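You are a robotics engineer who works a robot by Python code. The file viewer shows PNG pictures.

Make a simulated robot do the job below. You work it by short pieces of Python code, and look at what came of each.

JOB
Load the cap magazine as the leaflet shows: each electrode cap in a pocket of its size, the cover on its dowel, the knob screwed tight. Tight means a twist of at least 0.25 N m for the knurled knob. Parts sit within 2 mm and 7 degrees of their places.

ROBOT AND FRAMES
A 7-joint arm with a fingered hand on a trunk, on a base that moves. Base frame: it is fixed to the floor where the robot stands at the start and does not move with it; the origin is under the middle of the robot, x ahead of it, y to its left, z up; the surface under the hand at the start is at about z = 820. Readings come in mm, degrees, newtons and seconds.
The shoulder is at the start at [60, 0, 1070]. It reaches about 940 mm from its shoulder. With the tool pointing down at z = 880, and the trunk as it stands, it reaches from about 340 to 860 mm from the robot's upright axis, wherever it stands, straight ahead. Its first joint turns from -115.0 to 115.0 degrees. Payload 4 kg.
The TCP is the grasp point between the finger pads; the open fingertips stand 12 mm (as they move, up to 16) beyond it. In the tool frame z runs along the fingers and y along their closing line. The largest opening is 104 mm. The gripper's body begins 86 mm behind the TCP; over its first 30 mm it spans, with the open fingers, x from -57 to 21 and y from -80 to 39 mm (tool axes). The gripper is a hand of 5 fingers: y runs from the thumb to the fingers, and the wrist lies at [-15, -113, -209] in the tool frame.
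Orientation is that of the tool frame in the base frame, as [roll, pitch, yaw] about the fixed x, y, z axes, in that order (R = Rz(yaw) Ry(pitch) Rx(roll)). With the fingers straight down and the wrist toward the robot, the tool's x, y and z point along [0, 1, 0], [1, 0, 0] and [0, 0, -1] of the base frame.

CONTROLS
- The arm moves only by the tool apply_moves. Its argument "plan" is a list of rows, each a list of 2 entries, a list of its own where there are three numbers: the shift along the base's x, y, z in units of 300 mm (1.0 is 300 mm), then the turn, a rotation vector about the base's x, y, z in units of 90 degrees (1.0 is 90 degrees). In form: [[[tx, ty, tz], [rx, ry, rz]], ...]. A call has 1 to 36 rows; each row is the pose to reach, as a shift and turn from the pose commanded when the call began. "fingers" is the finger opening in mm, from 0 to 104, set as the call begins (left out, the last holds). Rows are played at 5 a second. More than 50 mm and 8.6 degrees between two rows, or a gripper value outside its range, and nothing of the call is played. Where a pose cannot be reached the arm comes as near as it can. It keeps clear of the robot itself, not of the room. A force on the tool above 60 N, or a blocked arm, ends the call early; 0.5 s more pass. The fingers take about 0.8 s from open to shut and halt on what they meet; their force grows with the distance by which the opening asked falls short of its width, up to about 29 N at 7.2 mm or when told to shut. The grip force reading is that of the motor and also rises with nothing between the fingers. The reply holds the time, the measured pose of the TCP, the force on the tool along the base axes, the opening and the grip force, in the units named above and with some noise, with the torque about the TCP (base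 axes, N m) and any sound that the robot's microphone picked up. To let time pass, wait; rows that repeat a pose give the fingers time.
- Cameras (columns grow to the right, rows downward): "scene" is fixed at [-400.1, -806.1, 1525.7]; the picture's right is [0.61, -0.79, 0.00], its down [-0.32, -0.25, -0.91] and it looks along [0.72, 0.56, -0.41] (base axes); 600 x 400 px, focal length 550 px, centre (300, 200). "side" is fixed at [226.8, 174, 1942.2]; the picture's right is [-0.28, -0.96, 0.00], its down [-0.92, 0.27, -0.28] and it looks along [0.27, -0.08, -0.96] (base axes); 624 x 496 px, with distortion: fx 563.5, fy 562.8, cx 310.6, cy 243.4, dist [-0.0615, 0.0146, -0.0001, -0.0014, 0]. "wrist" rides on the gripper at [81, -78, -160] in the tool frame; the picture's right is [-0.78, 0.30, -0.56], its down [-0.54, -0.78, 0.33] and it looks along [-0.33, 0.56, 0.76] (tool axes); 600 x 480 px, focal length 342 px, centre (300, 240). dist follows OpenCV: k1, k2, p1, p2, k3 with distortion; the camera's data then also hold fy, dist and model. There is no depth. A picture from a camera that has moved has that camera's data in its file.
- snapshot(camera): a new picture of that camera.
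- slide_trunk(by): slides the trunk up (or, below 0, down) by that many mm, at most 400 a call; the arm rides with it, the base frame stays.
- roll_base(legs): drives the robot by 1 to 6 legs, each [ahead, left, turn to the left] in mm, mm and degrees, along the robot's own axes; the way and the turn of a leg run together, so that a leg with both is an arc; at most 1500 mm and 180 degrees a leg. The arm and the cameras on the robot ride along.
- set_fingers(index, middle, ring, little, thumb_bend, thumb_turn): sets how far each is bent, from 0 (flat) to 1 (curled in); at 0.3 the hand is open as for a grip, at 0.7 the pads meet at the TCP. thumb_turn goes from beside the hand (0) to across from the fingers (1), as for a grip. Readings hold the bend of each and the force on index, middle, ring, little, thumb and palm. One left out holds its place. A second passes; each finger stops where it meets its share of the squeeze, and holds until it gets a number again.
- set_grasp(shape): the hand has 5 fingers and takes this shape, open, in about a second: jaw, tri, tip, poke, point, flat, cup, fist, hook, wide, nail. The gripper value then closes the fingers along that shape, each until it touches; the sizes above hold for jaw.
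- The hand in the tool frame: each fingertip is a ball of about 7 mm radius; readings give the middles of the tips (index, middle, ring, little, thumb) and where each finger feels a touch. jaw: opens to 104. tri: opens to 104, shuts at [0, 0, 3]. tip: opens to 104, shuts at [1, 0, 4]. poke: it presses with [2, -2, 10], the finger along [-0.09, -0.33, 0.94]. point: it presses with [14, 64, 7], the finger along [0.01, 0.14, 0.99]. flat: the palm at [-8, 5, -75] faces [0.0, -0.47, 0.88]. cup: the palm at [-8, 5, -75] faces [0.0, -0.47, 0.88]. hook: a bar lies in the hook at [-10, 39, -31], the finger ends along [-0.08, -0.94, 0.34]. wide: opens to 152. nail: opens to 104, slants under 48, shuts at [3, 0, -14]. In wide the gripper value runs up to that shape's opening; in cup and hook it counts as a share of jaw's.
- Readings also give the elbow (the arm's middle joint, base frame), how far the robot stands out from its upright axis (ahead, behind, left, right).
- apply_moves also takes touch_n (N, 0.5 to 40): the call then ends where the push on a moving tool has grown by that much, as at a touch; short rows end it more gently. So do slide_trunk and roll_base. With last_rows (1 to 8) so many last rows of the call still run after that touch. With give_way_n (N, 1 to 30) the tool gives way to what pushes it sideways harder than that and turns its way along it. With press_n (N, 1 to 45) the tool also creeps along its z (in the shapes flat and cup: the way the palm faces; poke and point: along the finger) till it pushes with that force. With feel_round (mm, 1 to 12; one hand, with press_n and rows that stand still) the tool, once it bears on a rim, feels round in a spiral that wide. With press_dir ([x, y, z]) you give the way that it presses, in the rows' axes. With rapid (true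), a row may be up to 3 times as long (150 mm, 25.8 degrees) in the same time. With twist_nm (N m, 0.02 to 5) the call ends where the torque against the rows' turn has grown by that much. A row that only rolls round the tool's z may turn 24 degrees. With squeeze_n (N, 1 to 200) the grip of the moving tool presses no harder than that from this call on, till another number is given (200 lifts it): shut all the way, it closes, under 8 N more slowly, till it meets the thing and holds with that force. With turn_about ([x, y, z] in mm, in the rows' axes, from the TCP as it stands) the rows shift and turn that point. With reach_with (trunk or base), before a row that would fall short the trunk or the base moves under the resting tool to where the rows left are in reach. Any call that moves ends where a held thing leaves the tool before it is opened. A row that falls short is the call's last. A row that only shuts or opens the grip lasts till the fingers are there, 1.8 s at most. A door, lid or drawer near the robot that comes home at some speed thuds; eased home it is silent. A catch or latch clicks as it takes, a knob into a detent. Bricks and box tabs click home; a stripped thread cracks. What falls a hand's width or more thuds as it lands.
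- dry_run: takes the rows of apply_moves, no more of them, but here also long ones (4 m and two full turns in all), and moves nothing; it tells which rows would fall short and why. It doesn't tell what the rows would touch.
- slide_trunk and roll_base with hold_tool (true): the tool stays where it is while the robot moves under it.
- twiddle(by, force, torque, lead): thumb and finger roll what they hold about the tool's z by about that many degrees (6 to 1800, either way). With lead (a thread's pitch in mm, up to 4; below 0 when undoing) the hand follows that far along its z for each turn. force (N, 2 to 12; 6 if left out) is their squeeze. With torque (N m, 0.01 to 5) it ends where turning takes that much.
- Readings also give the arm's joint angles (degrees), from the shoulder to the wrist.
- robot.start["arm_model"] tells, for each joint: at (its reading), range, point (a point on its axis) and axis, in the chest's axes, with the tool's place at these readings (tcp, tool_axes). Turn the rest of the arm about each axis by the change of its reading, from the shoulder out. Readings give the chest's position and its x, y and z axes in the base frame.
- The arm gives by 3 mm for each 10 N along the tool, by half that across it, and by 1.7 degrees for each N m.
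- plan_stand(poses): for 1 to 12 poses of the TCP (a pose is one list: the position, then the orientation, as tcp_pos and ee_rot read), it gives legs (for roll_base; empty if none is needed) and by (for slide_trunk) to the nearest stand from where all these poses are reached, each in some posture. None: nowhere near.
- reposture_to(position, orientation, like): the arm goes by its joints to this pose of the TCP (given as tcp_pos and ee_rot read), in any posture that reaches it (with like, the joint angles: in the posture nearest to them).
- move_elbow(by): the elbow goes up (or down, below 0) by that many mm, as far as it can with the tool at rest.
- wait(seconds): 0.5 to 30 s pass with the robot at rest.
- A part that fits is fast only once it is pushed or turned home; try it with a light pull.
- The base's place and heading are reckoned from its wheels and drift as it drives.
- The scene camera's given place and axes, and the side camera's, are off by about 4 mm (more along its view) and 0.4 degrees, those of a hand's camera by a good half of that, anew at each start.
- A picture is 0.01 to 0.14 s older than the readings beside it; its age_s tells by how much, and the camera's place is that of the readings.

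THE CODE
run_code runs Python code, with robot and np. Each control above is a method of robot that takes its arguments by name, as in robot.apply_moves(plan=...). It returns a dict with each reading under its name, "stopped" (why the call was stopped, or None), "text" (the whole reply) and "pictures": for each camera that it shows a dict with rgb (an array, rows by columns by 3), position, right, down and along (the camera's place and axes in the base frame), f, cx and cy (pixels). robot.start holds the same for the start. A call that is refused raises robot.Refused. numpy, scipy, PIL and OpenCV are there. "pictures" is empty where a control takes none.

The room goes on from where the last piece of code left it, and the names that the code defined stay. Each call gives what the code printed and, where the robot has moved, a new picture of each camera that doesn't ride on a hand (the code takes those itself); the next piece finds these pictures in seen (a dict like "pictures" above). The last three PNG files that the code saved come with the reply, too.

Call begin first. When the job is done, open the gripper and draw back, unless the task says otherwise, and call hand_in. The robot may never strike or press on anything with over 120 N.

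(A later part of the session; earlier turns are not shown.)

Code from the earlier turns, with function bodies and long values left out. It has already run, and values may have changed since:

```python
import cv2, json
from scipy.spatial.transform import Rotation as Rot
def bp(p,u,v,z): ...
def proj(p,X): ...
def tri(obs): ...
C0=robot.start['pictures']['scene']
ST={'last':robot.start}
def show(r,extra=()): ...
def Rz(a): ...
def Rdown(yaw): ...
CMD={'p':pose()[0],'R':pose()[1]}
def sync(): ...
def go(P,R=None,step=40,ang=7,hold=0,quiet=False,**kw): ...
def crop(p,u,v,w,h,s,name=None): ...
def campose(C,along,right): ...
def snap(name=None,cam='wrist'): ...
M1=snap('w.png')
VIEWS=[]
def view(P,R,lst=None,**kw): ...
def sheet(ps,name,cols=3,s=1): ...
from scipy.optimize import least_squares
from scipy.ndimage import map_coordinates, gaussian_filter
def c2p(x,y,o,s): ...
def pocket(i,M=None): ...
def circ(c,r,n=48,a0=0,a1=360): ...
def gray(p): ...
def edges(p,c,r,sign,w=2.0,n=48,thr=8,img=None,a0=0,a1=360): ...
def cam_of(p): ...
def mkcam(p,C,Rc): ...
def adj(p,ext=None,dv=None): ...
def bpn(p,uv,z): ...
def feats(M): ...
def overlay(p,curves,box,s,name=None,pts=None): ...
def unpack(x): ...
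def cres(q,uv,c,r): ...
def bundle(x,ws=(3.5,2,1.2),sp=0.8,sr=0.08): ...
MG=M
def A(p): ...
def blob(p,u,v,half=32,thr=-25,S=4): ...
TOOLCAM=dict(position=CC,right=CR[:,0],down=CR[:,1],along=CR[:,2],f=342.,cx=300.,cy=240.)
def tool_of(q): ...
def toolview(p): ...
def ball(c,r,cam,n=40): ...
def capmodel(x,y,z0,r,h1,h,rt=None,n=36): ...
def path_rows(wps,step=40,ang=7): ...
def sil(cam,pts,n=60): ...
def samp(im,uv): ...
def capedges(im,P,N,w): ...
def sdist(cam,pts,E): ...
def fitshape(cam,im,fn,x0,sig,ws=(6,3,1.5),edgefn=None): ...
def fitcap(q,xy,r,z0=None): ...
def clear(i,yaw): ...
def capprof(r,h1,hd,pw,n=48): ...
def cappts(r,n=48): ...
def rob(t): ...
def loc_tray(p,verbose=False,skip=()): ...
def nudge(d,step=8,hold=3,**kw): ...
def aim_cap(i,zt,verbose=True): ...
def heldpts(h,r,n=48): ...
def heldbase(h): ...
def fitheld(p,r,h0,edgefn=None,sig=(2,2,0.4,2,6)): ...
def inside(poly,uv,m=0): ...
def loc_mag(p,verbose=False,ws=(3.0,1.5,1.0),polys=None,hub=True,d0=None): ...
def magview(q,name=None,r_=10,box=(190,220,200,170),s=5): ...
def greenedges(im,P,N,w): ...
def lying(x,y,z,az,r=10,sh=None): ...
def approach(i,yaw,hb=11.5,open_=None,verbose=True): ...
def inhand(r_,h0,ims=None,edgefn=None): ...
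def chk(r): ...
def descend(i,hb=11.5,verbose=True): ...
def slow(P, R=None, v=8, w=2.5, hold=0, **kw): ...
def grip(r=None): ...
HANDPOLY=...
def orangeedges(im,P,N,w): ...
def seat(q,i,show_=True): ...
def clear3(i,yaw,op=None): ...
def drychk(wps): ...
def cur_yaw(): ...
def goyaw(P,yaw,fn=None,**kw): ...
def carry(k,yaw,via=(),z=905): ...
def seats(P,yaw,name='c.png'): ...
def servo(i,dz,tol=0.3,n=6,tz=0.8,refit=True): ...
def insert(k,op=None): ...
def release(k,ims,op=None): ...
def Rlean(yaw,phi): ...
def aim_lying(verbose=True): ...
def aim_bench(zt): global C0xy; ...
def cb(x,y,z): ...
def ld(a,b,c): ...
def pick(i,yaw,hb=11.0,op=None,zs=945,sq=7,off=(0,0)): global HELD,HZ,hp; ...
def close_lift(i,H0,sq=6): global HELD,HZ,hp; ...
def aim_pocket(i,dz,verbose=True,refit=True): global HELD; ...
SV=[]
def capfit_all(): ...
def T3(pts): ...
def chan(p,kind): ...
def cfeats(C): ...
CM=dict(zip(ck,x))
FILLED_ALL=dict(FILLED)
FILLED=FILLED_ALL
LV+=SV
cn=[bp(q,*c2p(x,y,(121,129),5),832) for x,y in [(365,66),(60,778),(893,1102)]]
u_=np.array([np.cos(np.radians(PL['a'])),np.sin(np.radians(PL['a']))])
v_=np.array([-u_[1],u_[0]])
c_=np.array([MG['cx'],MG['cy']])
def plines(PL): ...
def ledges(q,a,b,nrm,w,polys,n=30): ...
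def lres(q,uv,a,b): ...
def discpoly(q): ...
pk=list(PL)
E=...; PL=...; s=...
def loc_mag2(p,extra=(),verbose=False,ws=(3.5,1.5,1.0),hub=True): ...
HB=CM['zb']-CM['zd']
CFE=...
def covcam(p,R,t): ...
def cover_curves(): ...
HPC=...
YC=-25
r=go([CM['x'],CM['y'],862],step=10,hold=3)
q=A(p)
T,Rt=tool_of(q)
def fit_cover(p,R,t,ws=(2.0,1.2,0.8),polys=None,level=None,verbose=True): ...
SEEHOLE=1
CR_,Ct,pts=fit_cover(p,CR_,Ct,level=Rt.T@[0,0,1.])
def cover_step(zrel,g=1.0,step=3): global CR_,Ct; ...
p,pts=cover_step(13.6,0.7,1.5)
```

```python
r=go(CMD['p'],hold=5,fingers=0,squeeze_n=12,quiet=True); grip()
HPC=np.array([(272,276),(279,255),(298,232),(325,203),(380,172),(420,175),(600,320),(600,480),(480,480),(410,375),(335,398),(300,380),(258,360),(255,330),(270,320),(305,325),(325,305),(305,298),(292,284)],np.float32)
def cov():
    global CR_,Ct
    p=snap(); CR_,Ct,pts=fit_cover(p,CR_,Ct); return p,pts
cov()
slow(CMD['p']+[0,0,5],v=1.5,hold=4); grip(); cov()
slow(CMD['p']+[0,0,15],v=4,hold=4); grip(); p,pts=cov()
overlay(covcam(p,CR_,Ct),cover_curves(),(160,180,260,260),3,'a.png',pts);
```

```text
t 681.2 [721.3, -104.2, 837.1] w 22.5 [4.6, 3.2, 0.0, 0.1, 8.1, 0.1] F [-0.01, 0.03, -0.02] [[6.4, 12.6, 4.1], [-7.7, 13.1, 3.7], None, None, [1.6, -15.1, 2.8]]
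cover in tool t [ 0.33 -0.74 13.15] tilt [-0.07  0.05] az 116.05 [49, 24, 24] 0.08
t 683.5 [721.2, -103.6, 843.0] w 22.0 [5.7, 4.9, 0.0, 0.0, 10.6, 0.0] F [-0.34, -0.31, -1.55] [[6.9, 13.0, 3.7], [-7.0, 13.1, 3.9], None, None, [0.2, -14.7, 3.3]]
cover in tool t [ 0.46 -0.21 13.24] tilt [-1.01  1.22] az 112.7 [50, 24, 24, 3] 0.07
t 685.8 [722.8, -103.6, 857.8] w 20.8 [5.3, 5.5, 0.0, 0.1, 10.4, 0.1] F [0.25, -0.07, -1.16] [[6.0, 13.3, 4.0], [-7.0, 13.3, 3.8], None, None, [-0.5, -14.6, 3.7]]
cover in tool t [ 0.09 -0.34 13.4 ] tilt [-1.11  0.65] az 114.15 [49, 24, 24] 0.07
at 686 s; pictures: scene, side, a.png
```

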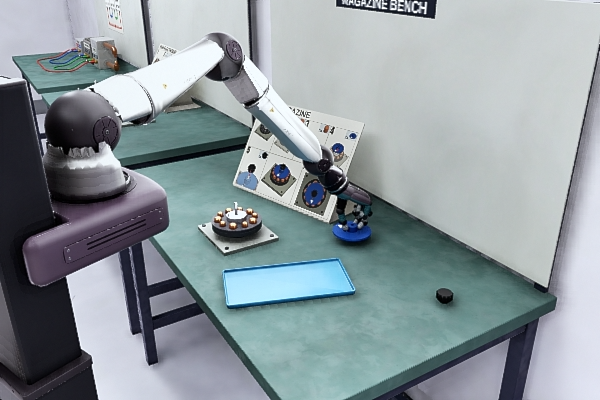

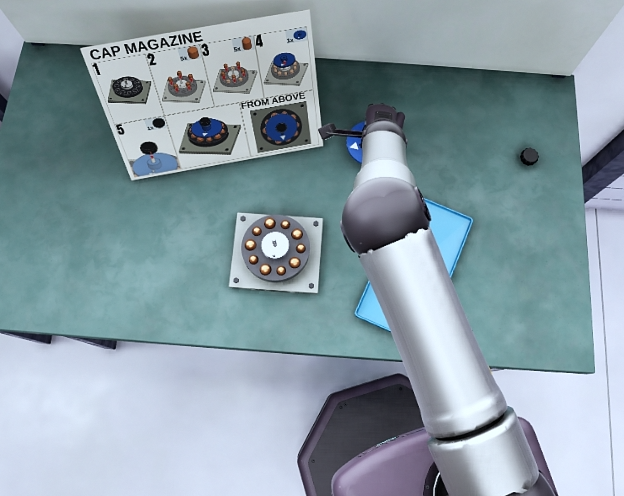

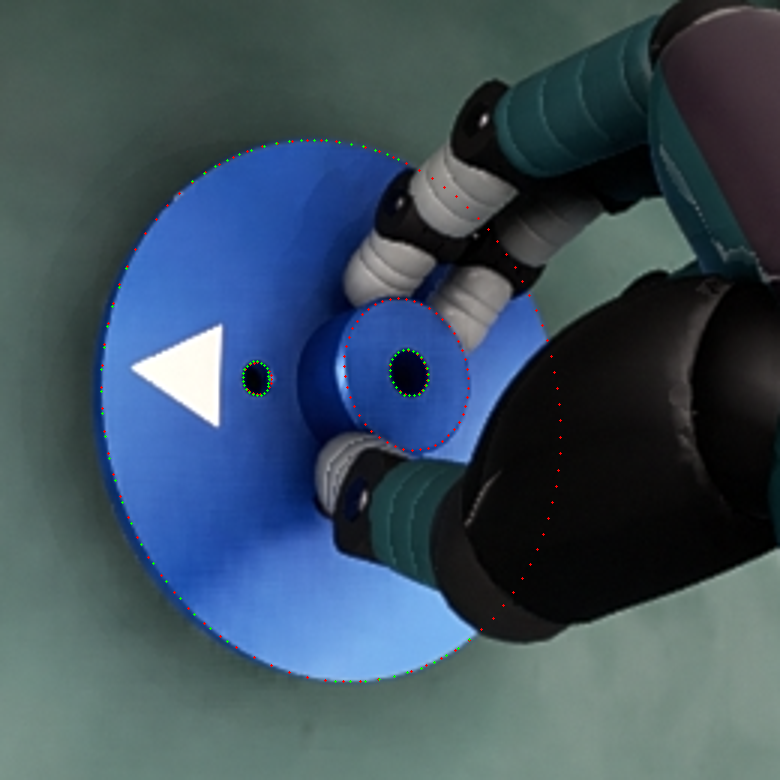

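```python
CEN=np.array([MG['cx']+0.1,MG['cy']+0.05]); DAZ=159.25
drychk([(np.array([655,-20,865]),Rdown(15)),(np.array([640,30,945]),Rdown(45)),(np.array([*CEN,945]),Rdown(45)),(np.array([*CEN,899]),Rdown(45))])
slow([660,-30,865],Rdown(15),v=6,w=2); grip(); cov()
slow([640,25,945],Rdown(45),v=6,w=2); grip(); cov()
slow([*CEN,945],Rdown(45),v=6,w=2,hold=3); grip(); print(ST['last']['joint angles'])
TH=4.8
def cover_state(verbose=True):
    global CR_,Ct
    p=snap(); CR_,Ct,pts=fit_cover(p,CR_,Ct,verbose=verbose)
    cp=cv2.convexHull(proj(TOOLCAM,np.vstack([circ([0,0,0],53),circ([0,0,-5],53)])@CR_.T+Ct).astype(np.float32))[:,0]
    q=loc_mag2(p,[cp],verbose,hub=False); T,Rt=tool_of(q)
    Rw=Rt@CR_; B=T+Rt@Ct+Rw@[0,0,-TH]
    az=np.degrees(np.arctan2(Rw[1,0],Rw[0,0]))
    print('  cover bottom: dxy',B[:2]-CEN,'z',round(B[2],2),'tilt',Rw[:2,2]*57.3,'daz',round(az-DAZ,2))
    q['cpts']=pts
    return B,Rw,az,q
def covview(q,name='a.png'):
    T,Rt=tool_of(q)
    overlay(q,[c@(Rt@CR_).T+T+Rt@Ct for c in cover_curves()],(60,160,340,320),3,name,np.vstack([q['pts'],q['cpts']]))
B,Rw,az,q=cover_state(); covview(q)
```

```text
t 691.0 [657.3, -28.9, 865.8] w 21.3 [6.1, 6.3, 0.1, 0.1, 11.0, 0.0] F [-0.4, 0.5, -1.2] [[5.8, 13.8, 3.8], [-8.6, 13.0, 4.2], None, None, [0.5, -15.0, 3.1]]
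cover in tool t [-0.32 -0.5  13.45] tilt [-1.13  0.96] az 113.27 [49, 24, 24] 0.06
t 695.7 [638.9, 24.6, 947.4] w 21.7 [7.0, 7.3, 0.0, 0.1, 11.6, 0.0] F [0.6, 0.2, -1.5] [[6.7, 13.0, 4.0], [-6.0, 13.1, 2.2], None, None, [1.0, -14.7, 2.7]]
cover in tool t [-0.11 -0.43 13.31] tilt [ 0.95 -0.11] az 112.94 [50, 24, 22, 3] 0.07
t 702.3 [546.3, 154.5, 947.3] w 20.2 [6.3, 7.1, 0.0, 0.1, 11.6, 0.0] F [0.08, -0.15, -1.29] [[5.7, 14.1, 4.8], [-6.9, 12.7, 4.4], None, None, [1.5, -14.4, 3.1]]
[16.3, 59.1, 31.6, 103.4, -5.3, -4.4, -44.3]
cover in tool t [ 0.11 -0.19 13.84] tilt [0.16 1.23] az 112.79 [49, 24, 24] 0.08
locmag2 100 103 [ 0.07  0.15 -1.04  0.03  0.02  0.03] 0.076
  cover bottom: dxy [-1.28 -0.02] z 927.68 tilt [0.86 1.13] daz -1.92
at 702 s; pictures: scene, side, a.png
```

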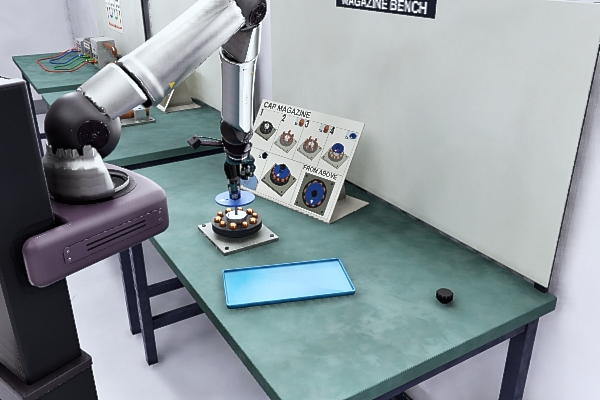

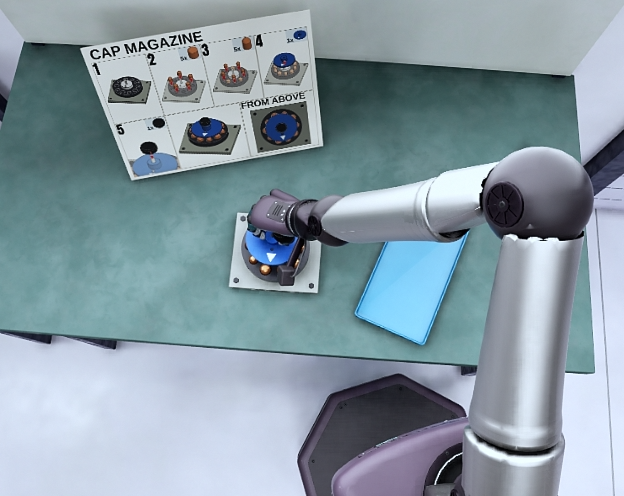

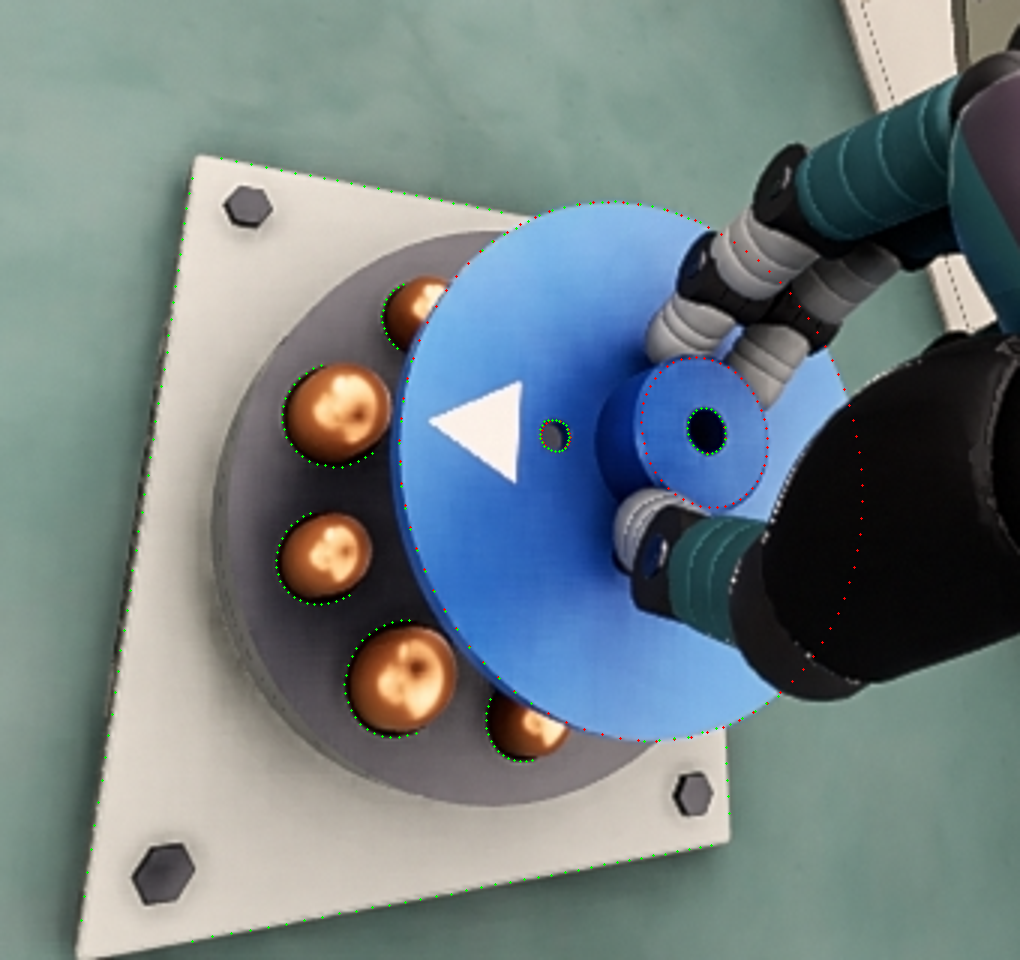

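```python
def cover_fix(B,Rw,az,z,gxy=1.0,grot=1.0,step=2,touch=3,**kw):
    Rt_=Rz(DAZ); D=Rot.from_matrix(Rt_@Rw.T).as_rotvec()*grot; Dm=Rot.from_rotvec(D).as_matrix()
    off=CMD['R']@(Ct+[0,0,TH])
    d=np.r_[(CEN-B[:2])*gxy,z-B[2]]
    P=CMD['p']+d+off-Dm@off
    return go(P,Dm@CMD['R'],step=step,ang=0.8,hold=3,quiet=True,touch_n=touch,**kw)
r=cover_fix(B,Rw,az,922); B,Rw,az,q=cover_state(False)
for k in range(5):
    r=cover_fix(B,Rw,az,919.5,0.7,0.6); B,Rw,az,q=cover_state(False)
    if np.linalg.norm(B[:2]-CEN)<0.3 and abs(B[2]-919.5)<1: break
grip()
```

```text
cover bottom: dxy [0.17 0.7 ] z 921.99 tilt [-0.15 -0.07] daz -0.39
  cover bottom: dxy [0.37 0.57] z 919.65 tilt [-0.1  -0.12] daz -0.25
  cover bottom: dxy [0.41 0.45] z 919.61 tilt [-0.08 -0.08] daz 0.28
  cover bottom: dxy [-0.06 -0.23] z 919.28 tilt [ 0.05 -0.1 ] daz 0.25
t 706.9 [547.9, 154.3, 938.7] w 20.2 [6.3, 7.1, 0.0, 0.0, 11.6, 0.1] F [0.26, 0.05, -1.07] [[5.8, 12.5, 4.1], [-7.2, 12.8, 4.7], None, None, [1.4, -13.8, 3.3]]
at 707 s; pictures: scene, side
```

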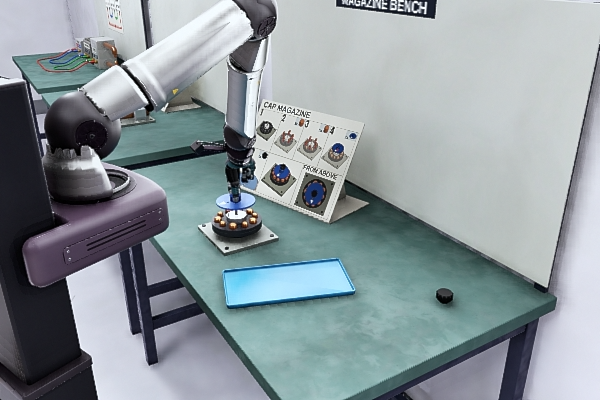

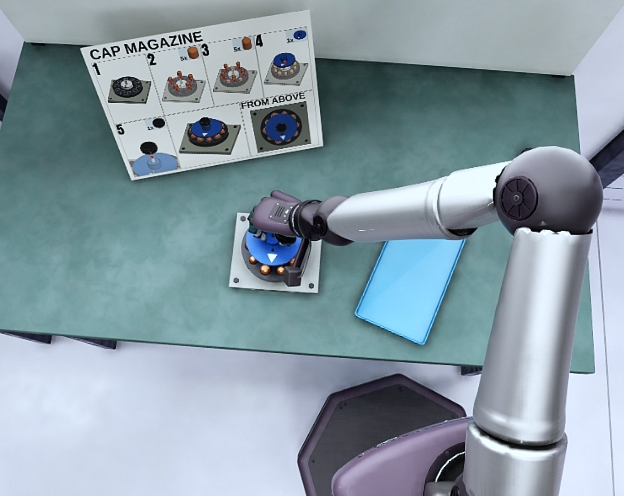

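```python
r=nudge([0,0,-7],step=0.8,touch_n=3,hold=2); grip(); B,Rw,az,q=cover_state(False)
if not r['stopped']:
    for z in (903,893.5):
        r=nudge([0,0,z-B[2]],step=1,touch_n=3,hold=2); grip(); B,Rw,az,q=cover_state(False)
        if r['stopped']: break
covview(q)
```

```text
t 709.3 [547.1, 155.1, 932.0] w 20.2 [6.4, 7.0, 0.0, 0.1, 11.5, 0.0] F [-0.16, -0.12, -1.36] [[6.1, 13.8, 4.2], [-7.2, 12.6, 3.6], None, None, [1.3, -14.7, 2.5]]
  cover bottom: dxy [-0.36 -0.3 ] z 912.7 tilt [ 0.04 -0.16] daz -0.06
t 712.1 [547.4, 154.5, 922.4] w 20.2 [7.0, 7.3, 0.1, 0.0, 11.1, 0.1] F [0.26, 1.37, -1.19] [[7.0, 14.0, 3.7], [-7.0, 12.7, 4.6], None, None, [1.1, -14.2, 3.0]]
  cover bottom: dxy [-0.5  -0.64] z 903.87 tilt [ 0.47 -0.58] daz -0.24
t 714.9 [547.8, 154.1, 911.6] w 20.6 [7.4, 7.7, 0.0, 0.0, 10.8, 0.0] F [1.05, 0.61, -0.88] [[5.7, 13.7, 4.4], [-6.3, 13.0, 4.2], None, None, [0.7, -14.4, 2.9]]
  cover bottom: dxy [-0.7 -0.5] z 891.77 tilt [-0.48 -0.16] daz -2.49
at 715 s; pictures: scene, side, a.png
```

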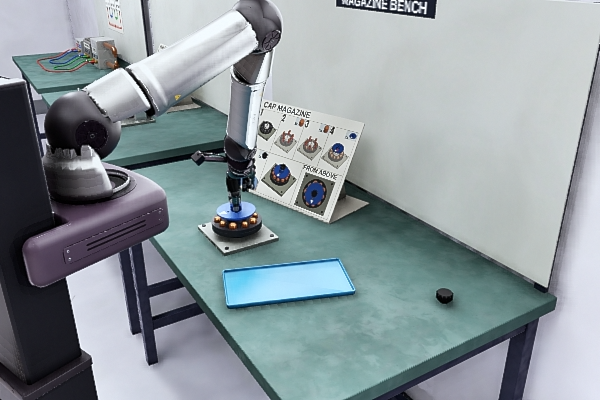

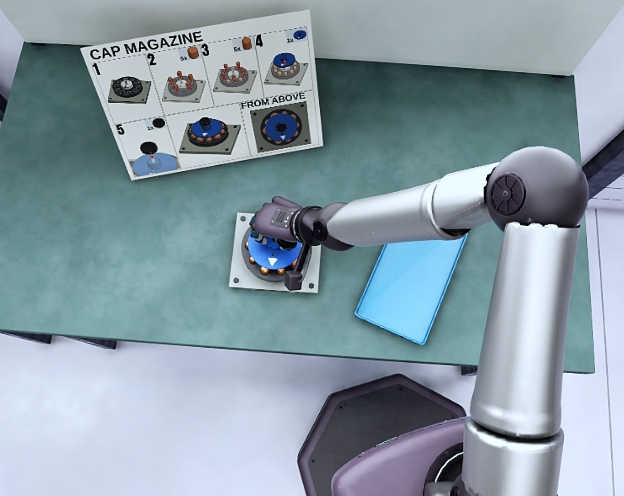

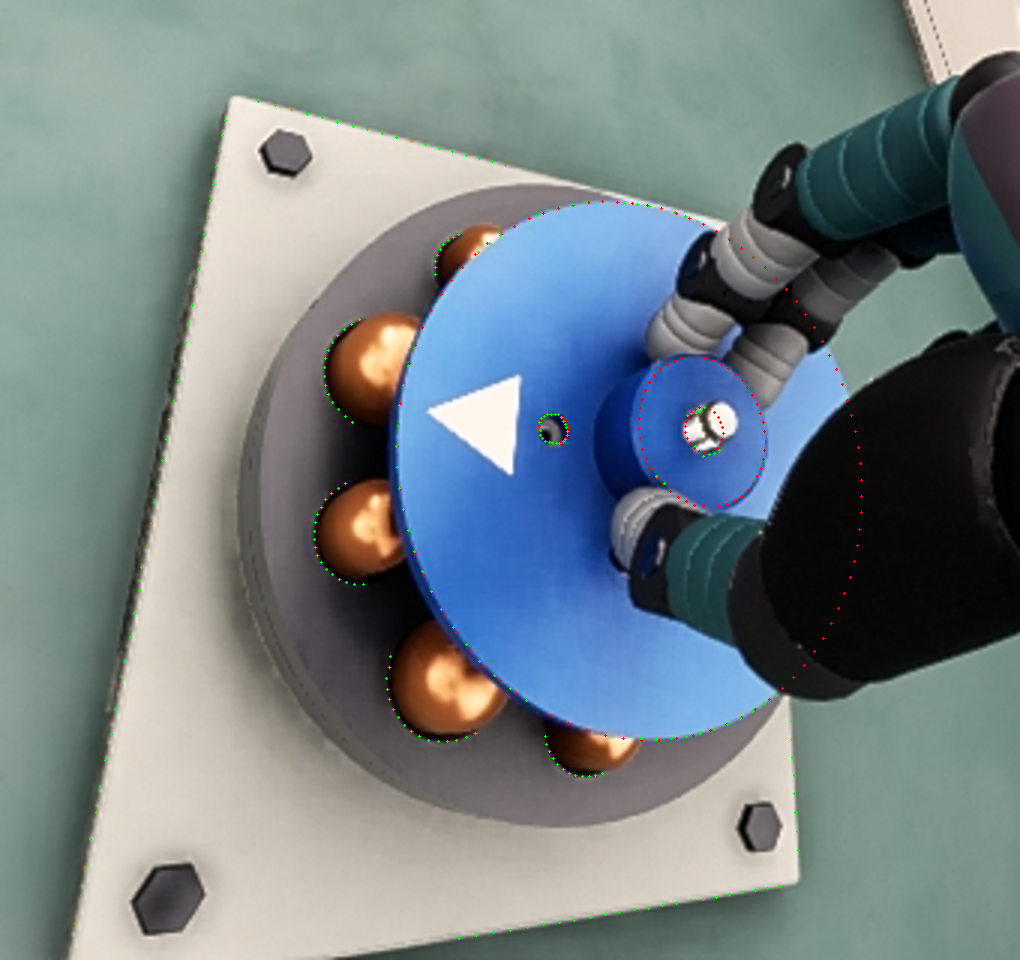

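```python
r=go(CMD['p']+[0.4,0.3,0.5],Rz(2.4)@CMD['R'],ang=0.6,hold=3,quiet=True); grip(); B,Rw,az,q=cover_state(False)
if abs(az-DAZ)>0.7:
    r=go(CMD['p'],Rz(DAZ-az)@CMD['R'],ang=0.6,hold=3,quiet=True); grip(); B,Rw,az,q=cover_state(False)
r=nudge([0,0,880.5-B[2]],step=0.7,touch_n=4,hold=2); grip(); B,Rw,az,q=cover_state(False)
covview(q)
```

```text
t 716.6 [547.3, 154.8, 912.8] w 20.2 [6.6, 7.4, 0.0, 0.0, 11.7, 0.0] F [-0.04, -0.15, -1.53] [[6.7, 13.3, 3.9], [-5.6, 14.4, 3.8], None, None, [0.5, -14.4, 2.9]]
  cover bottom: dxy [-0.15 -0.27] z 892.72 tilt [-0.28  0.34] daz 1.75
t 717.9 [547.6, 154.7, 912.3] w 20.2 [7.0, 7.0, 0.0, 0.0, 11.7, 0.0] F [-0.01, 0.06, -1.5] [[5.7, 13.9, 3.9], [-6.6, 13.2, 3.9], None, None, [1.4, -12.9, 2.5]]
  cover bottom: dxy [-0.16 -0.19] z 892.02 tilt [0.36 0.47] daz -1.14
t 721.9 [549.1, 155.8, 901.5] w 20.2 [7.0, 6.8, 0.0, 0.0, 11.9, 0.0] F [-0.09, 0.08, 0.12] [[5.7, 12.5, 4.2], [-5.6, 13.1, 2.9], None, None, [0.9, -15.1, 2.8]]
  cover bottom: dxy [-0.49 -0.21] z 882.29 tilt [ 0.07 -0.38] daz -0.17
at 722 s; pictures: scene, side, a.png
```

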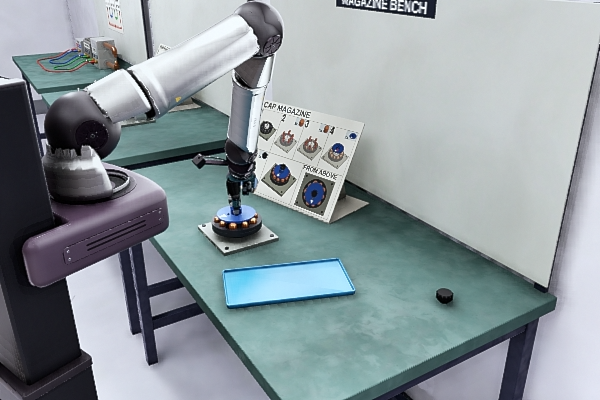

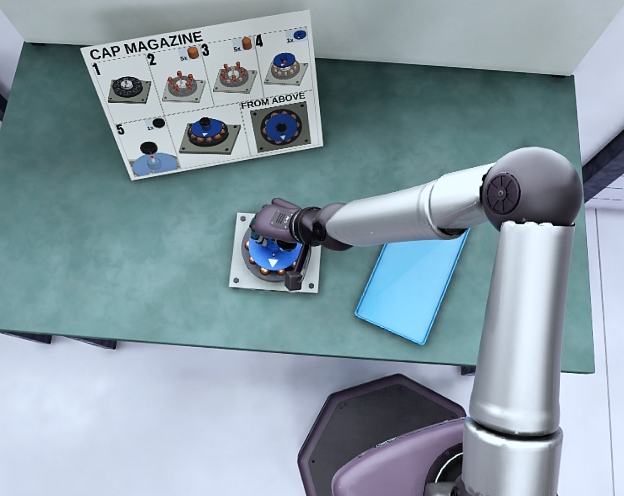

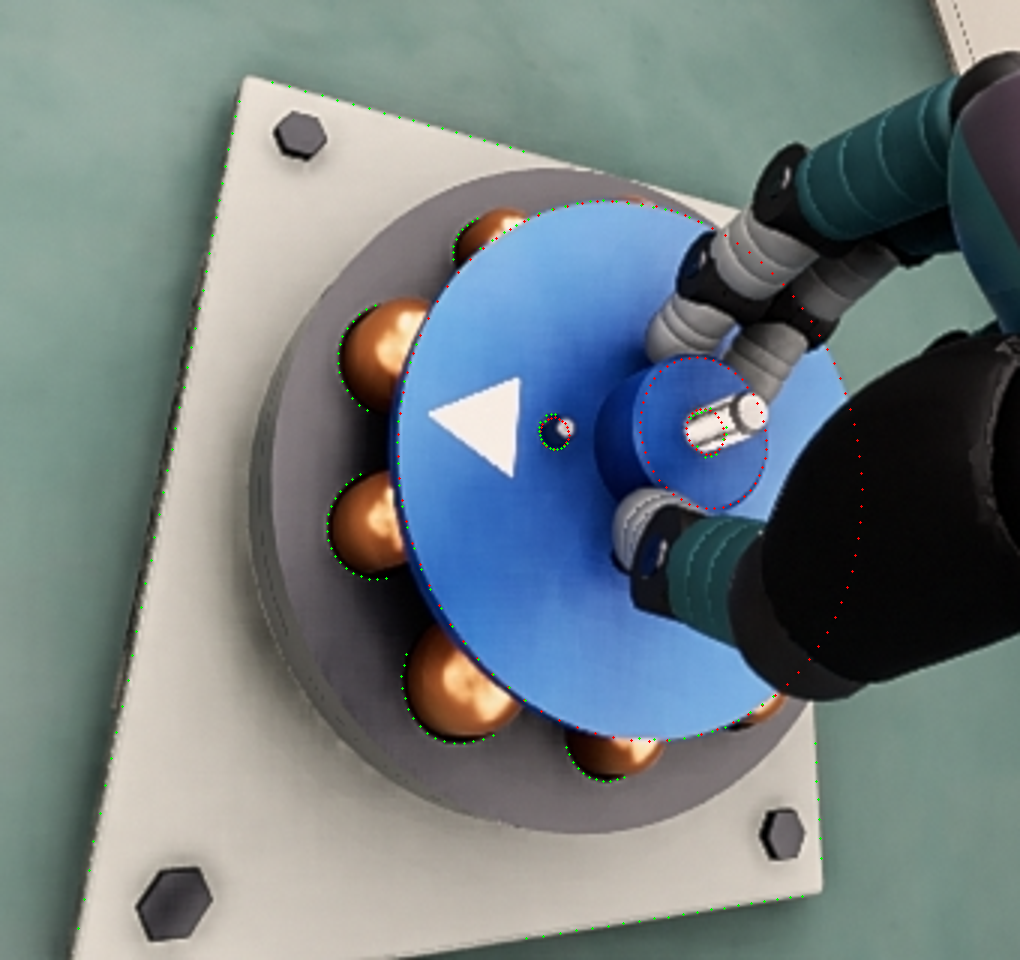

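```python
r=nudge([0,0,-2.5],step=0.5,touch_n=4,hold=2); grip(); B,Rw,az,q=cover_state(False)
r=go(CMD['p'],hold=4,fingers=42,quiet=True); grip(); B,Rw,az,q=cover_state(False)
r=nudge([0,0,55],step=6,touch_n=4); assert not r['stopped']
KN=np.array([598,-428,0.]); KV=[]
goyaw([560,-150,960],-20,quiet=True,step=35,ang=6)
for yaw,off in [(-70,(-50,-35)),(-30,(-60,25)),(0,(-45,-40))]:
    R=Rdown(yaw); P=KN+R@[off[0],off[1],0]; P[2]=885
    drychk([(P,R)])
    goyaw(P,yaw,quiet=True,step=30,ang=6,hold=3); KV.append(A(snap())); print(ST['last']['joint angles'])
ims=[];org=[]
for q in KV:
    u,v=proj(q,KN+[0,0,832]); org.append((int(u)-40,int(v)-40)); ims.append(overlay(q,[],(int(u)-40,int(v)-40,80,80),8))
sheet(ims,'a.png',3); print(org)
```

```text
time_s:723.7 | stopped:stopped in row 6: the force on the tool changed by as much as was asked; the commanded pose now lies on the row's line, as far along as the tool got | tcp_pos:[549.4, 155.8, 901.4] | ee_rot:[179.0, -0.4, 137.3] | contact_force:[-0.3, -0.7, 0.8] | torque:[0.0, 0.03, -0.01] | grip_width:21.2 | gripper_force:12.2 | finger forces:[7.4, 7.0, 0.0, 0.0, 12.0, 0.1]
t 723.7 [549.4, 155.8, 901.4] w 21.2 [7.4, 7.0, 0.0, 0.0, 12.0, 0.1] F [-0.3, -0.7, 0.8] [[6.4, 12.8, 4.1], [-5.6, 13.2, 3.3], None, None, [0.4, -14.5, 2.7]]
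  cover bottom: dxy [-0.25 -0.29] z 882.27 tilt [-0.06 -0.2 ] daz -0.06
t 725.6 [549.5, 155.7, 901.2] w 43.5 [0.0, 0.1, 0.1, 0.1, 0.0, 0.0] F [-0.14, 0.21, 0.25] None
  cover bottom: dxy [-0.18 -0.47] z 882.23 tilt [ 0.01 -0.29] daz -1.55
[11.0, 80.4, -41.6, 75.5, 67.0, 10.6, -5.7]
[44.4, 82.5, -6.1, 47.4, 47.3, 19.4, -54.2]
[55.5, 83.1, 8.5, 46.4, 40.1, 35.1, -86.5]
[(166, 199), (105, 266), (179, 193)]
at 739 s; pictures: scene, side, a.png
```

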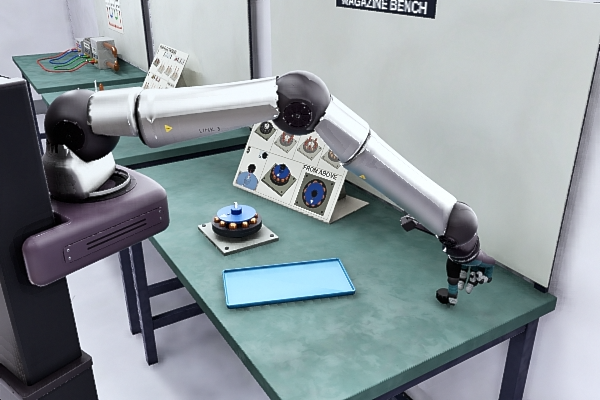

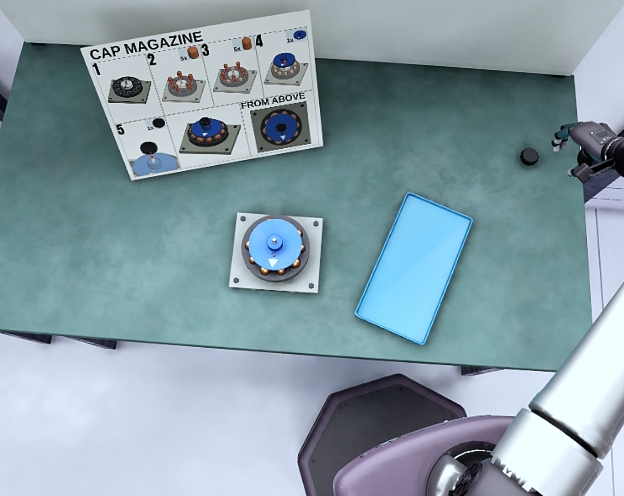

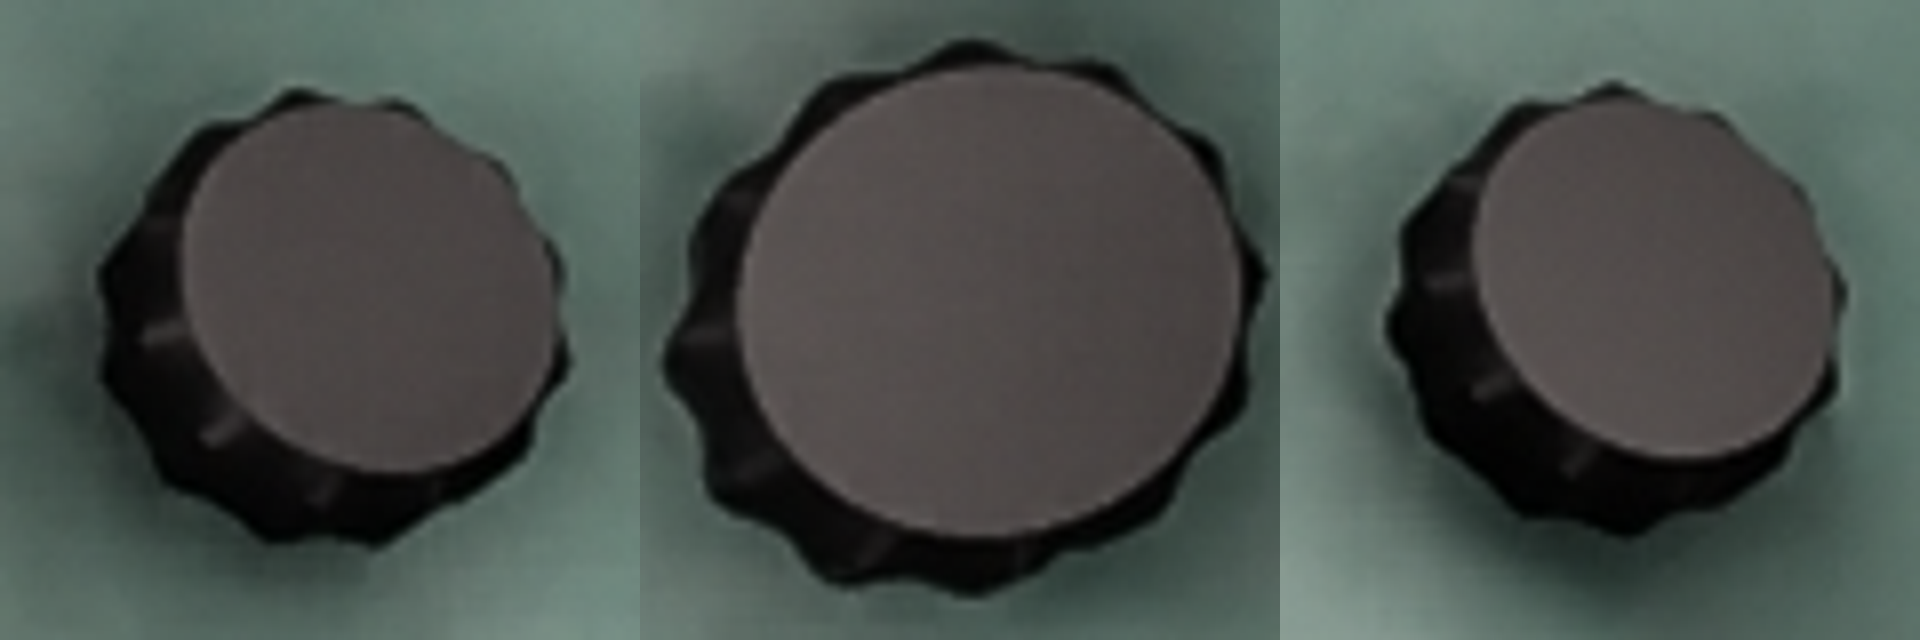

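```python
kt,e=tri([(q,*c2p(x,y,o,8)) for q,o,(x,y) in zip(KV,org,[(371,288),(350,302),(374,279)])]); print(kt,e)
def chR(p):
    if 'chR' not in p: p['chR']=gaussian_filter(p['rgb'][...,0].astype(float),0.6)
    return p['chR']
x=np.r_[kt,15.5,np.zeros(9)]
for w in (2,1,0.8):
    E=[edges(adj(q,None,np.r_[dd,0,0,0]),x[:3],x[3],-1,w=w,n=72,img=chR(q),thr=12) for q,dd in zip(KV,x[4:].reshape(3,3))]
    def res(x):
        return np.concatenate([x[4:]/0.7]+[rob(cres(adj(q,None,np.r_[dd,0,0,0]),uv,x[:3],x[3])/0.3) for q,dd,uv in zip(KV,x[4:].reshape(3,3),E)])
    s=least_squares(res,x); x=s.x
print(x,[len(e) for e in E]); KT=x[:3].copy(); KR=x[3]
ims=[]
for q,dd,o in zip(KV,x[4:].reshape(3,3),org):
    ims.append(overlay(adj(q,None,np.r_[dd,0,0,0]),[circ(KT,KR),circ(KT-[0,0,3],18,60),circ([KT[0],KT[1],820.5],18,60)],(*o,80,80),8))
sheet(ims,'a.png',3)
sc=seen['scene']; crop(C0,445,296,40,40,16,'b.png');
```

```text
[ 598.13 -427.69  842.4 ] [[0.1, -0.4], [0.3, 0.0], [-0.6, -0.0]]
[ 598.12 -427.98  843.33   15.96    0.17   -0.03    1.07   -0.22   -0.09   -0.58    0.05    0.12   -0.49] [53, 72, 49]
crop origin 425 276 scale 16
at 739 s; pictures: a.png, b.png
```

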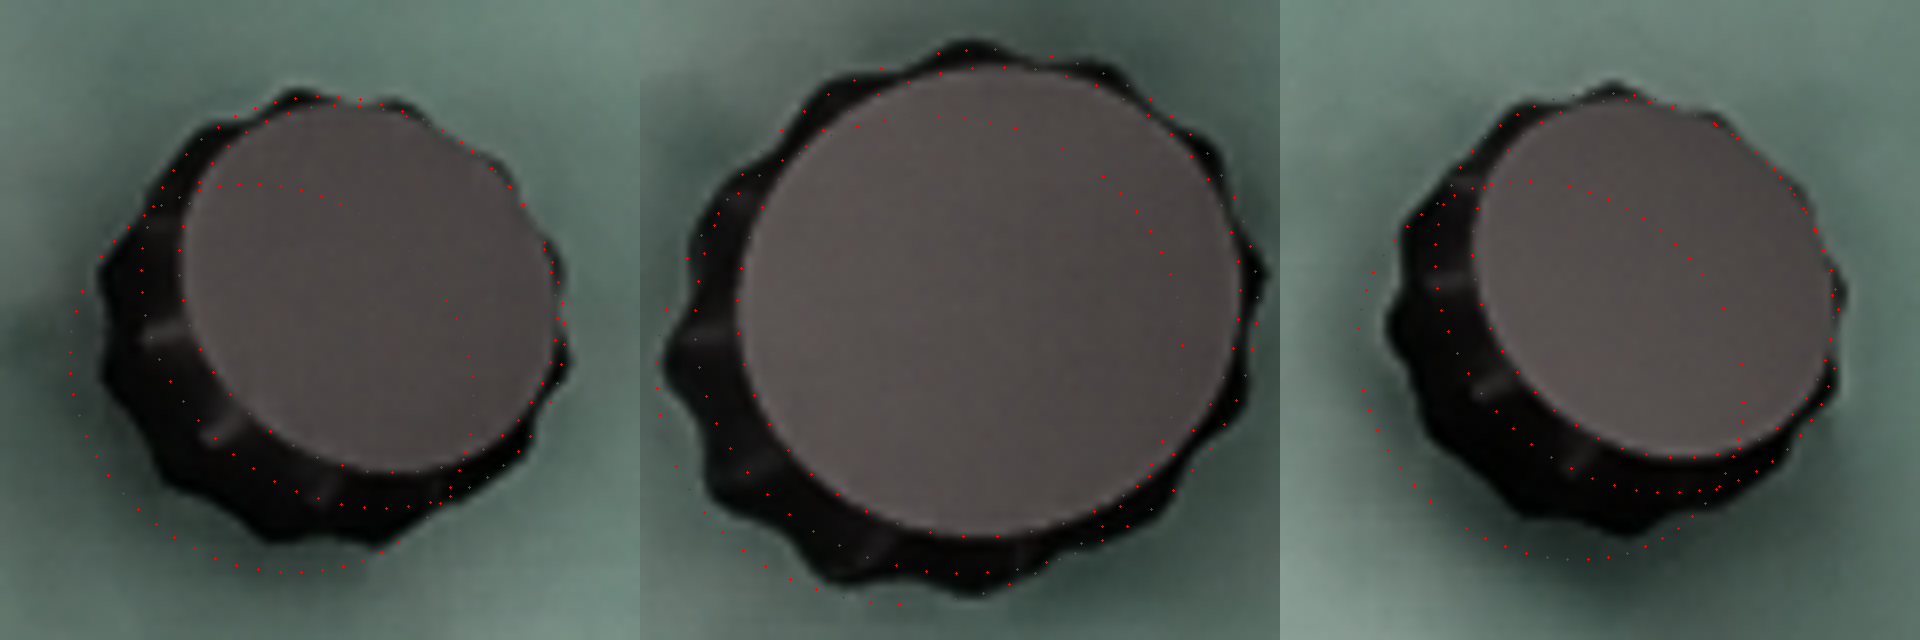

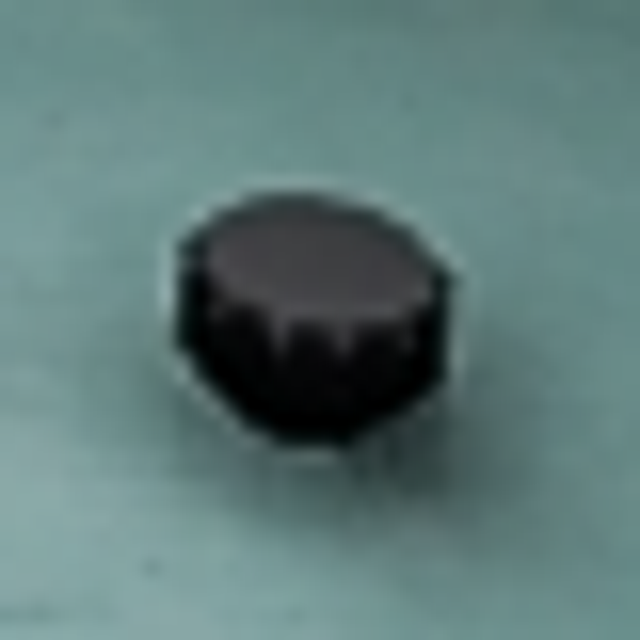

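```python
KR=16.0
HPK=np.array([(274,268),(281,248),(300,228),(325,203),(380,172),(420,175),(600,320),(600,480),(480,480),(410,375),(335,402),(300,385),(255,368),(252,335),(268,324),(305,330),(335,305),(310,285),(295,275)],np.float32)
def fit_knob(p,R,t,level=None,ws=(2.5,1.2,0.8),verbose=True,zs=3,tl=0.1):
    for w in ws:
        q=covcam(p,R,t); uv=edges(q,np.zeros(3),KR,-1,w=w,n=90,img=chR(p),thr=8)
        uv=uv[~inside(HPK,uv,1.0)]
        def mk(x): return Rot.from_rotvec([x[3],x[4],0],degrees=True).as_matrix()@R,t+x[:3]
        def res(x):
            R2,t2=mk(x); e=cres(covcam(p,R2,t2),uv,np.zeros(3),KR)/0.4
            o=[np.sign(e)*np.sqrt(np.log1p(e*e)),x[:3]/[3,3,zs],x[3:]/4]
            if level is not None: o.append((R2[:,2]-level)[:2]*57.3/tl)
            return np.concatenate(o)
        s=least_squares(res,np.zeros(5),max_nfev=20); R,t=mk(s.x)
    if verbose: print('knob top in tool',t,'tilt',R[:2,2]*57.3,len(uv),round(np.median(abs(s.fun))*0.4,2))
    return R,t,uv
YK=-15
r=goyaw([KT[0],KT[1],890],YK,fingers=50,quiet=True,step=25,ang=5)
r=go([KT[0],KT[1],866],step=8,hold=3,quiet=True); print(r['joint angles'],r['grip_width'])
p=snap(); T,Rt=tool_of(A(p)); KRm=Rt.T.copy(); Kt=Rt.T@(KT-T); print(Kt)
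KRm,Kt,pts=fit_knob(p,KRm,Kt,level=Rt.T@[0,0,1.])
def knob_step(zrel,g=1.0,step=3):
    global KRm,Kt
    d=CMD['R']@(Kt-[0,0,zrel]); d[:2]*=g
    r=nudge(d,step=step,touch_n=2.5); Kt=Kt-CMD['R'].T@d
    p=snap(); T,Rt=tool_of(A(p)); print('expected',Rt.T@(KT-T),r['tcp_pos']); KRm,Kt,pts=fit_knob(p,KRm,Kt,level=Rt.T@[0,0,1.]); return p,pts
knob_step(14); knob_step(0); p,pts=knob_step(-4.3,0.7,1.5); grip()
overlay(covcam(p,KRm,Kt),[circ([0,0,0],KR,60)],(220,220,160,170),6,'a.png',pts);
```

```text
[48.2, 81.3, 7.7, 54.5, 44.8, 17.7, -74.3] 49.6
[ 2.09 -0.33 21.67]
knob top in tool [ 2.09  0.94 21.43] tilt [0.14 0.07] 41 0.09
expected [ 0.19 -0.22 13.52] [597.5, -428.6, 857.8]
knob top in tool [ 0.44  0.28 14.56] tilt [0.17 0.01] 40 0.08
expected [-0.15  0.4   0.37] [597.7, -426.6, 843.5]
knob top in tool [-0.7   0.45  0.65] tilt [ 0.06 -0.01] 30 0.07
expected [-0.29 -1.4  -5.36] [599.7, -427.6, 837.2]
knob top in tool [-0.65 -0.7  -4.09] tilt [ 0.14 -0.03] 23 0.05
t 746.5 [599.7, -427.6, 837.2] w 49.6 [0.1, 0.0, 0.0, 0.0, 0.1, 0.1] F [0.32, 0.2, 0.09] None
at 747 s; pictures: scene, side, a.png
```

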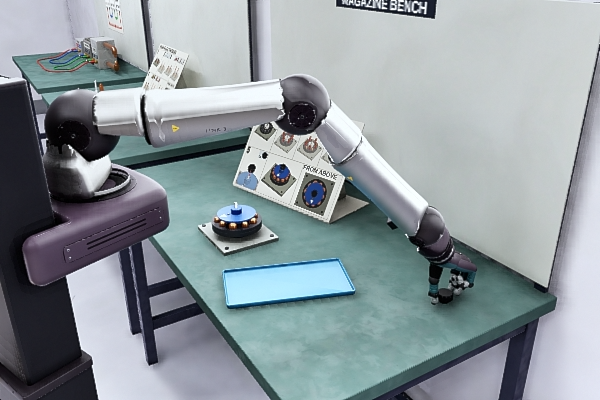

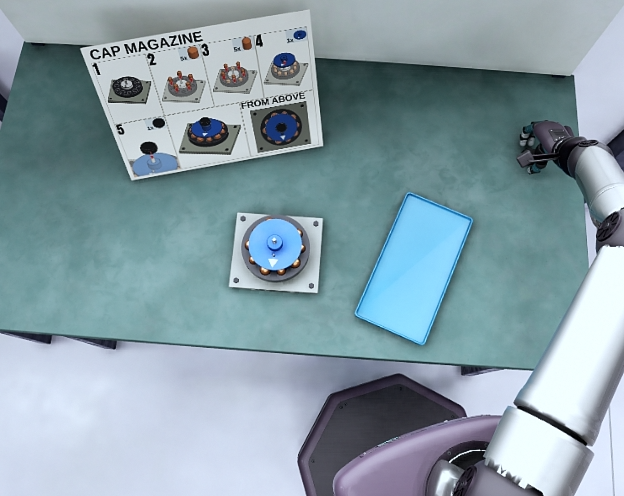

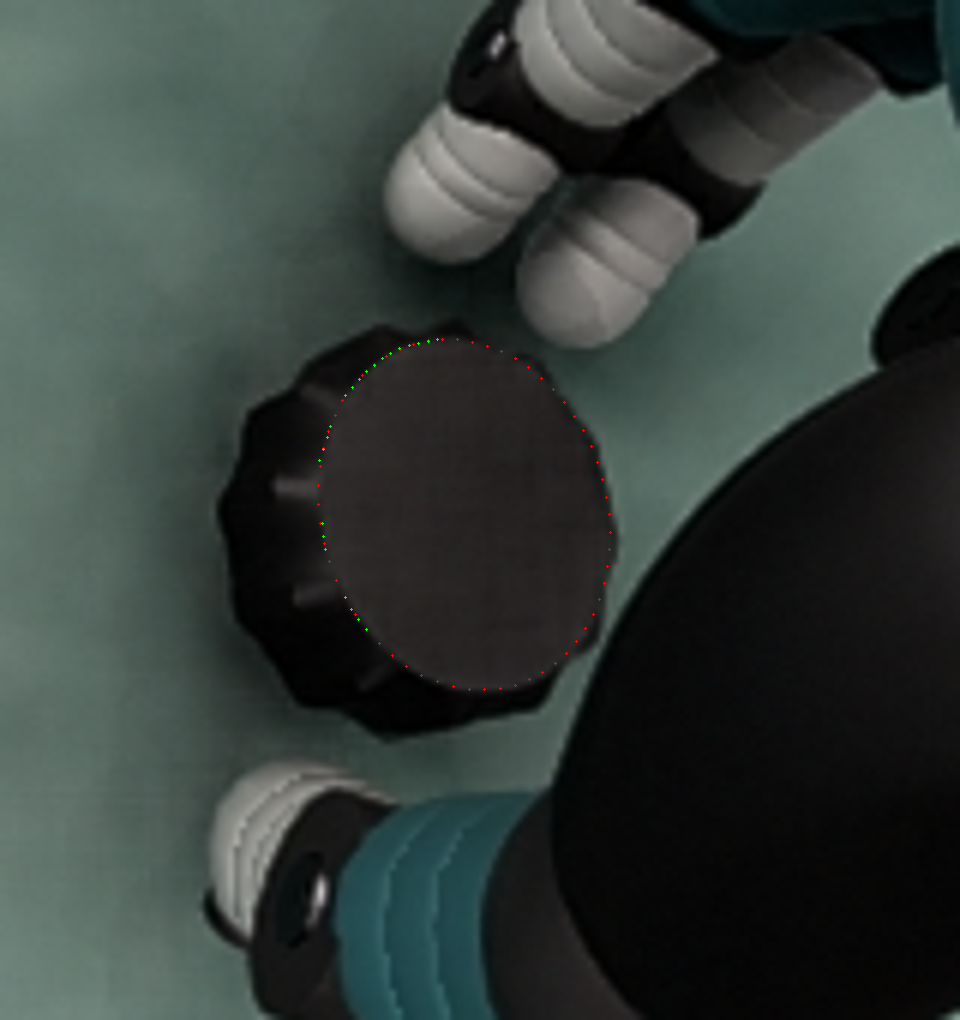

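```python
def chL(p):
    if 'chL' not in p: p['chL']=60*np.log(gaussian_filter(p['rgb'].astype(float).mean(2),0.6)+25)
    return p['chL']
def fit_knob(p,R,t,level=None,ws=(2.0,1.0,0.7),verbose=True,zs=3,tl=0.1):
    for w in ws:
        q=covcam(p,R,t); uv=edges(q,np.zeros(3),KR,-1,w=w,n=120,img=chR(p),thr=3.5)
        uv=uv[~inside(HPK,uv,0.5)]
        def mk(x): return Rot.from_rotvec([x[3],x[4],0],degrees=True).as_matrix()@R,t+x[:3]
        def res(x):
            R2,t2=mk(x); e=cres(covcam(p,R2,t2),uv,np.zeros(3),KR)/0.3
            o=[np.sign(e)*np.sqrt(np.log1p(e*e)),x[:3]/[3,3,zs],x[3:]/4]
            if level is not None: o.append((R2[:,2]-level)[:2]*57.3/tl)
            return np.concatenate(o)
        s=least_squares(res,np.zeros(5),max_nfev=20); R,t=mk(s.x)
    if verbose: print('knob top in tool',t,'tilt',R[:2,2]*57.3,len(uv),round(np.median(abs(s.fun))*0.3,2))
    return R,t,uv
HPK=np.array([(280,262),(285,245),(300,228),(325,203),(380,172),(420,175),(600,320),(600,480),(480,480),(410,375),(335,402),(300,385),(255,368),(252,345),(268,340),(308,345),(322,320),(335,300),(320,280),(300,272)],np.float32)
lev=Rt.T@[0,0,1.]
KRm,Kt,pts=fit_knob(p,KRm,Kt,level=lev)
r=nudge(CMD['R']@[Kt[0]*0.7,Kt[1]*0.7,0],step=1)
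p=snap(); KRm,Kt,pts=fit_knob(p,KRm,Kt,level=lev)
r=go(CMD['p'],hold=5,fingers=0,squeeze_n=10,quiet=True); grip()
ims=[]
def kn(**kw):
    global KRm,Kt
    p=snap(); KRm,Kt,pts=fit_knob(p,KRm,Kt,**kw); ims.append(overlay(covcam(p,KRm,Kt),[circ([0,0,0],KR,40)],(240,240,120,130),5,None,pts)); return p
kn(level=lev); KZ=Kt[2]
slow(CMD['p']+[0,0,5],v=1.5,hold=3); grip(); kn()
slow(CMD['p']+[0,0,25],v=5,hold=3); grip(); kn()
sheet(ims,'a.png',3)
```

```text
knob top in tool [-0.13 -1.33 -5.37] tilt [0.13 0.08] 81 0.08
knob top in tool [ 0.7  -0.26 -5.05] tilt [0.11 0.06] 85 0.07
t 750.0 [598.5, -428.2, 839.3] w 29.4 [3.2, 4.8, 0.0, 0.0, 8.1, 0.0] F [-0.13, 0.06, 0.07] [[5.4, 16.2, 4.5], [-7.9, 16.8, 3.7], None, None, [-0.8, -17.7, 2.7]]
knob top in tool [-0.53  0.49 -4.42] tilt [0.12 0.11] 82 0.14
t 752.1 [597.3, -427.1, 842.6] w 29.5 [3.9, 5.6, 0.0, 0.1, 9.4, 0.0] F [0.4, 0.13, -0.71] [[6.8, 15.6, 2.6], [-8.3, 17.5, 4.2], None, None, [0.0, -17.8, 2.9]]
knob top in tool [-0.35 -0.29 -5.12] tilt [-2.09  0.92] 79 0.1
t 754.4 [596.9, -428.0, 868.1] w 29.5 [3.9, 5.7, 0.0, 0.0, 9.4, 0.1] F [0.0, -0.04, -0.46] [[7.6, 15.5, 3.6], [-8.8, 17.0, 4.2], None, None, [-1.0, -18.4, 3.3]]
knob top in tool [-0.36 -0.29 -5.16] tilt [-1.86  0.76] 79 0.08
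at 754 s; pictures: scene, side, a.png
```

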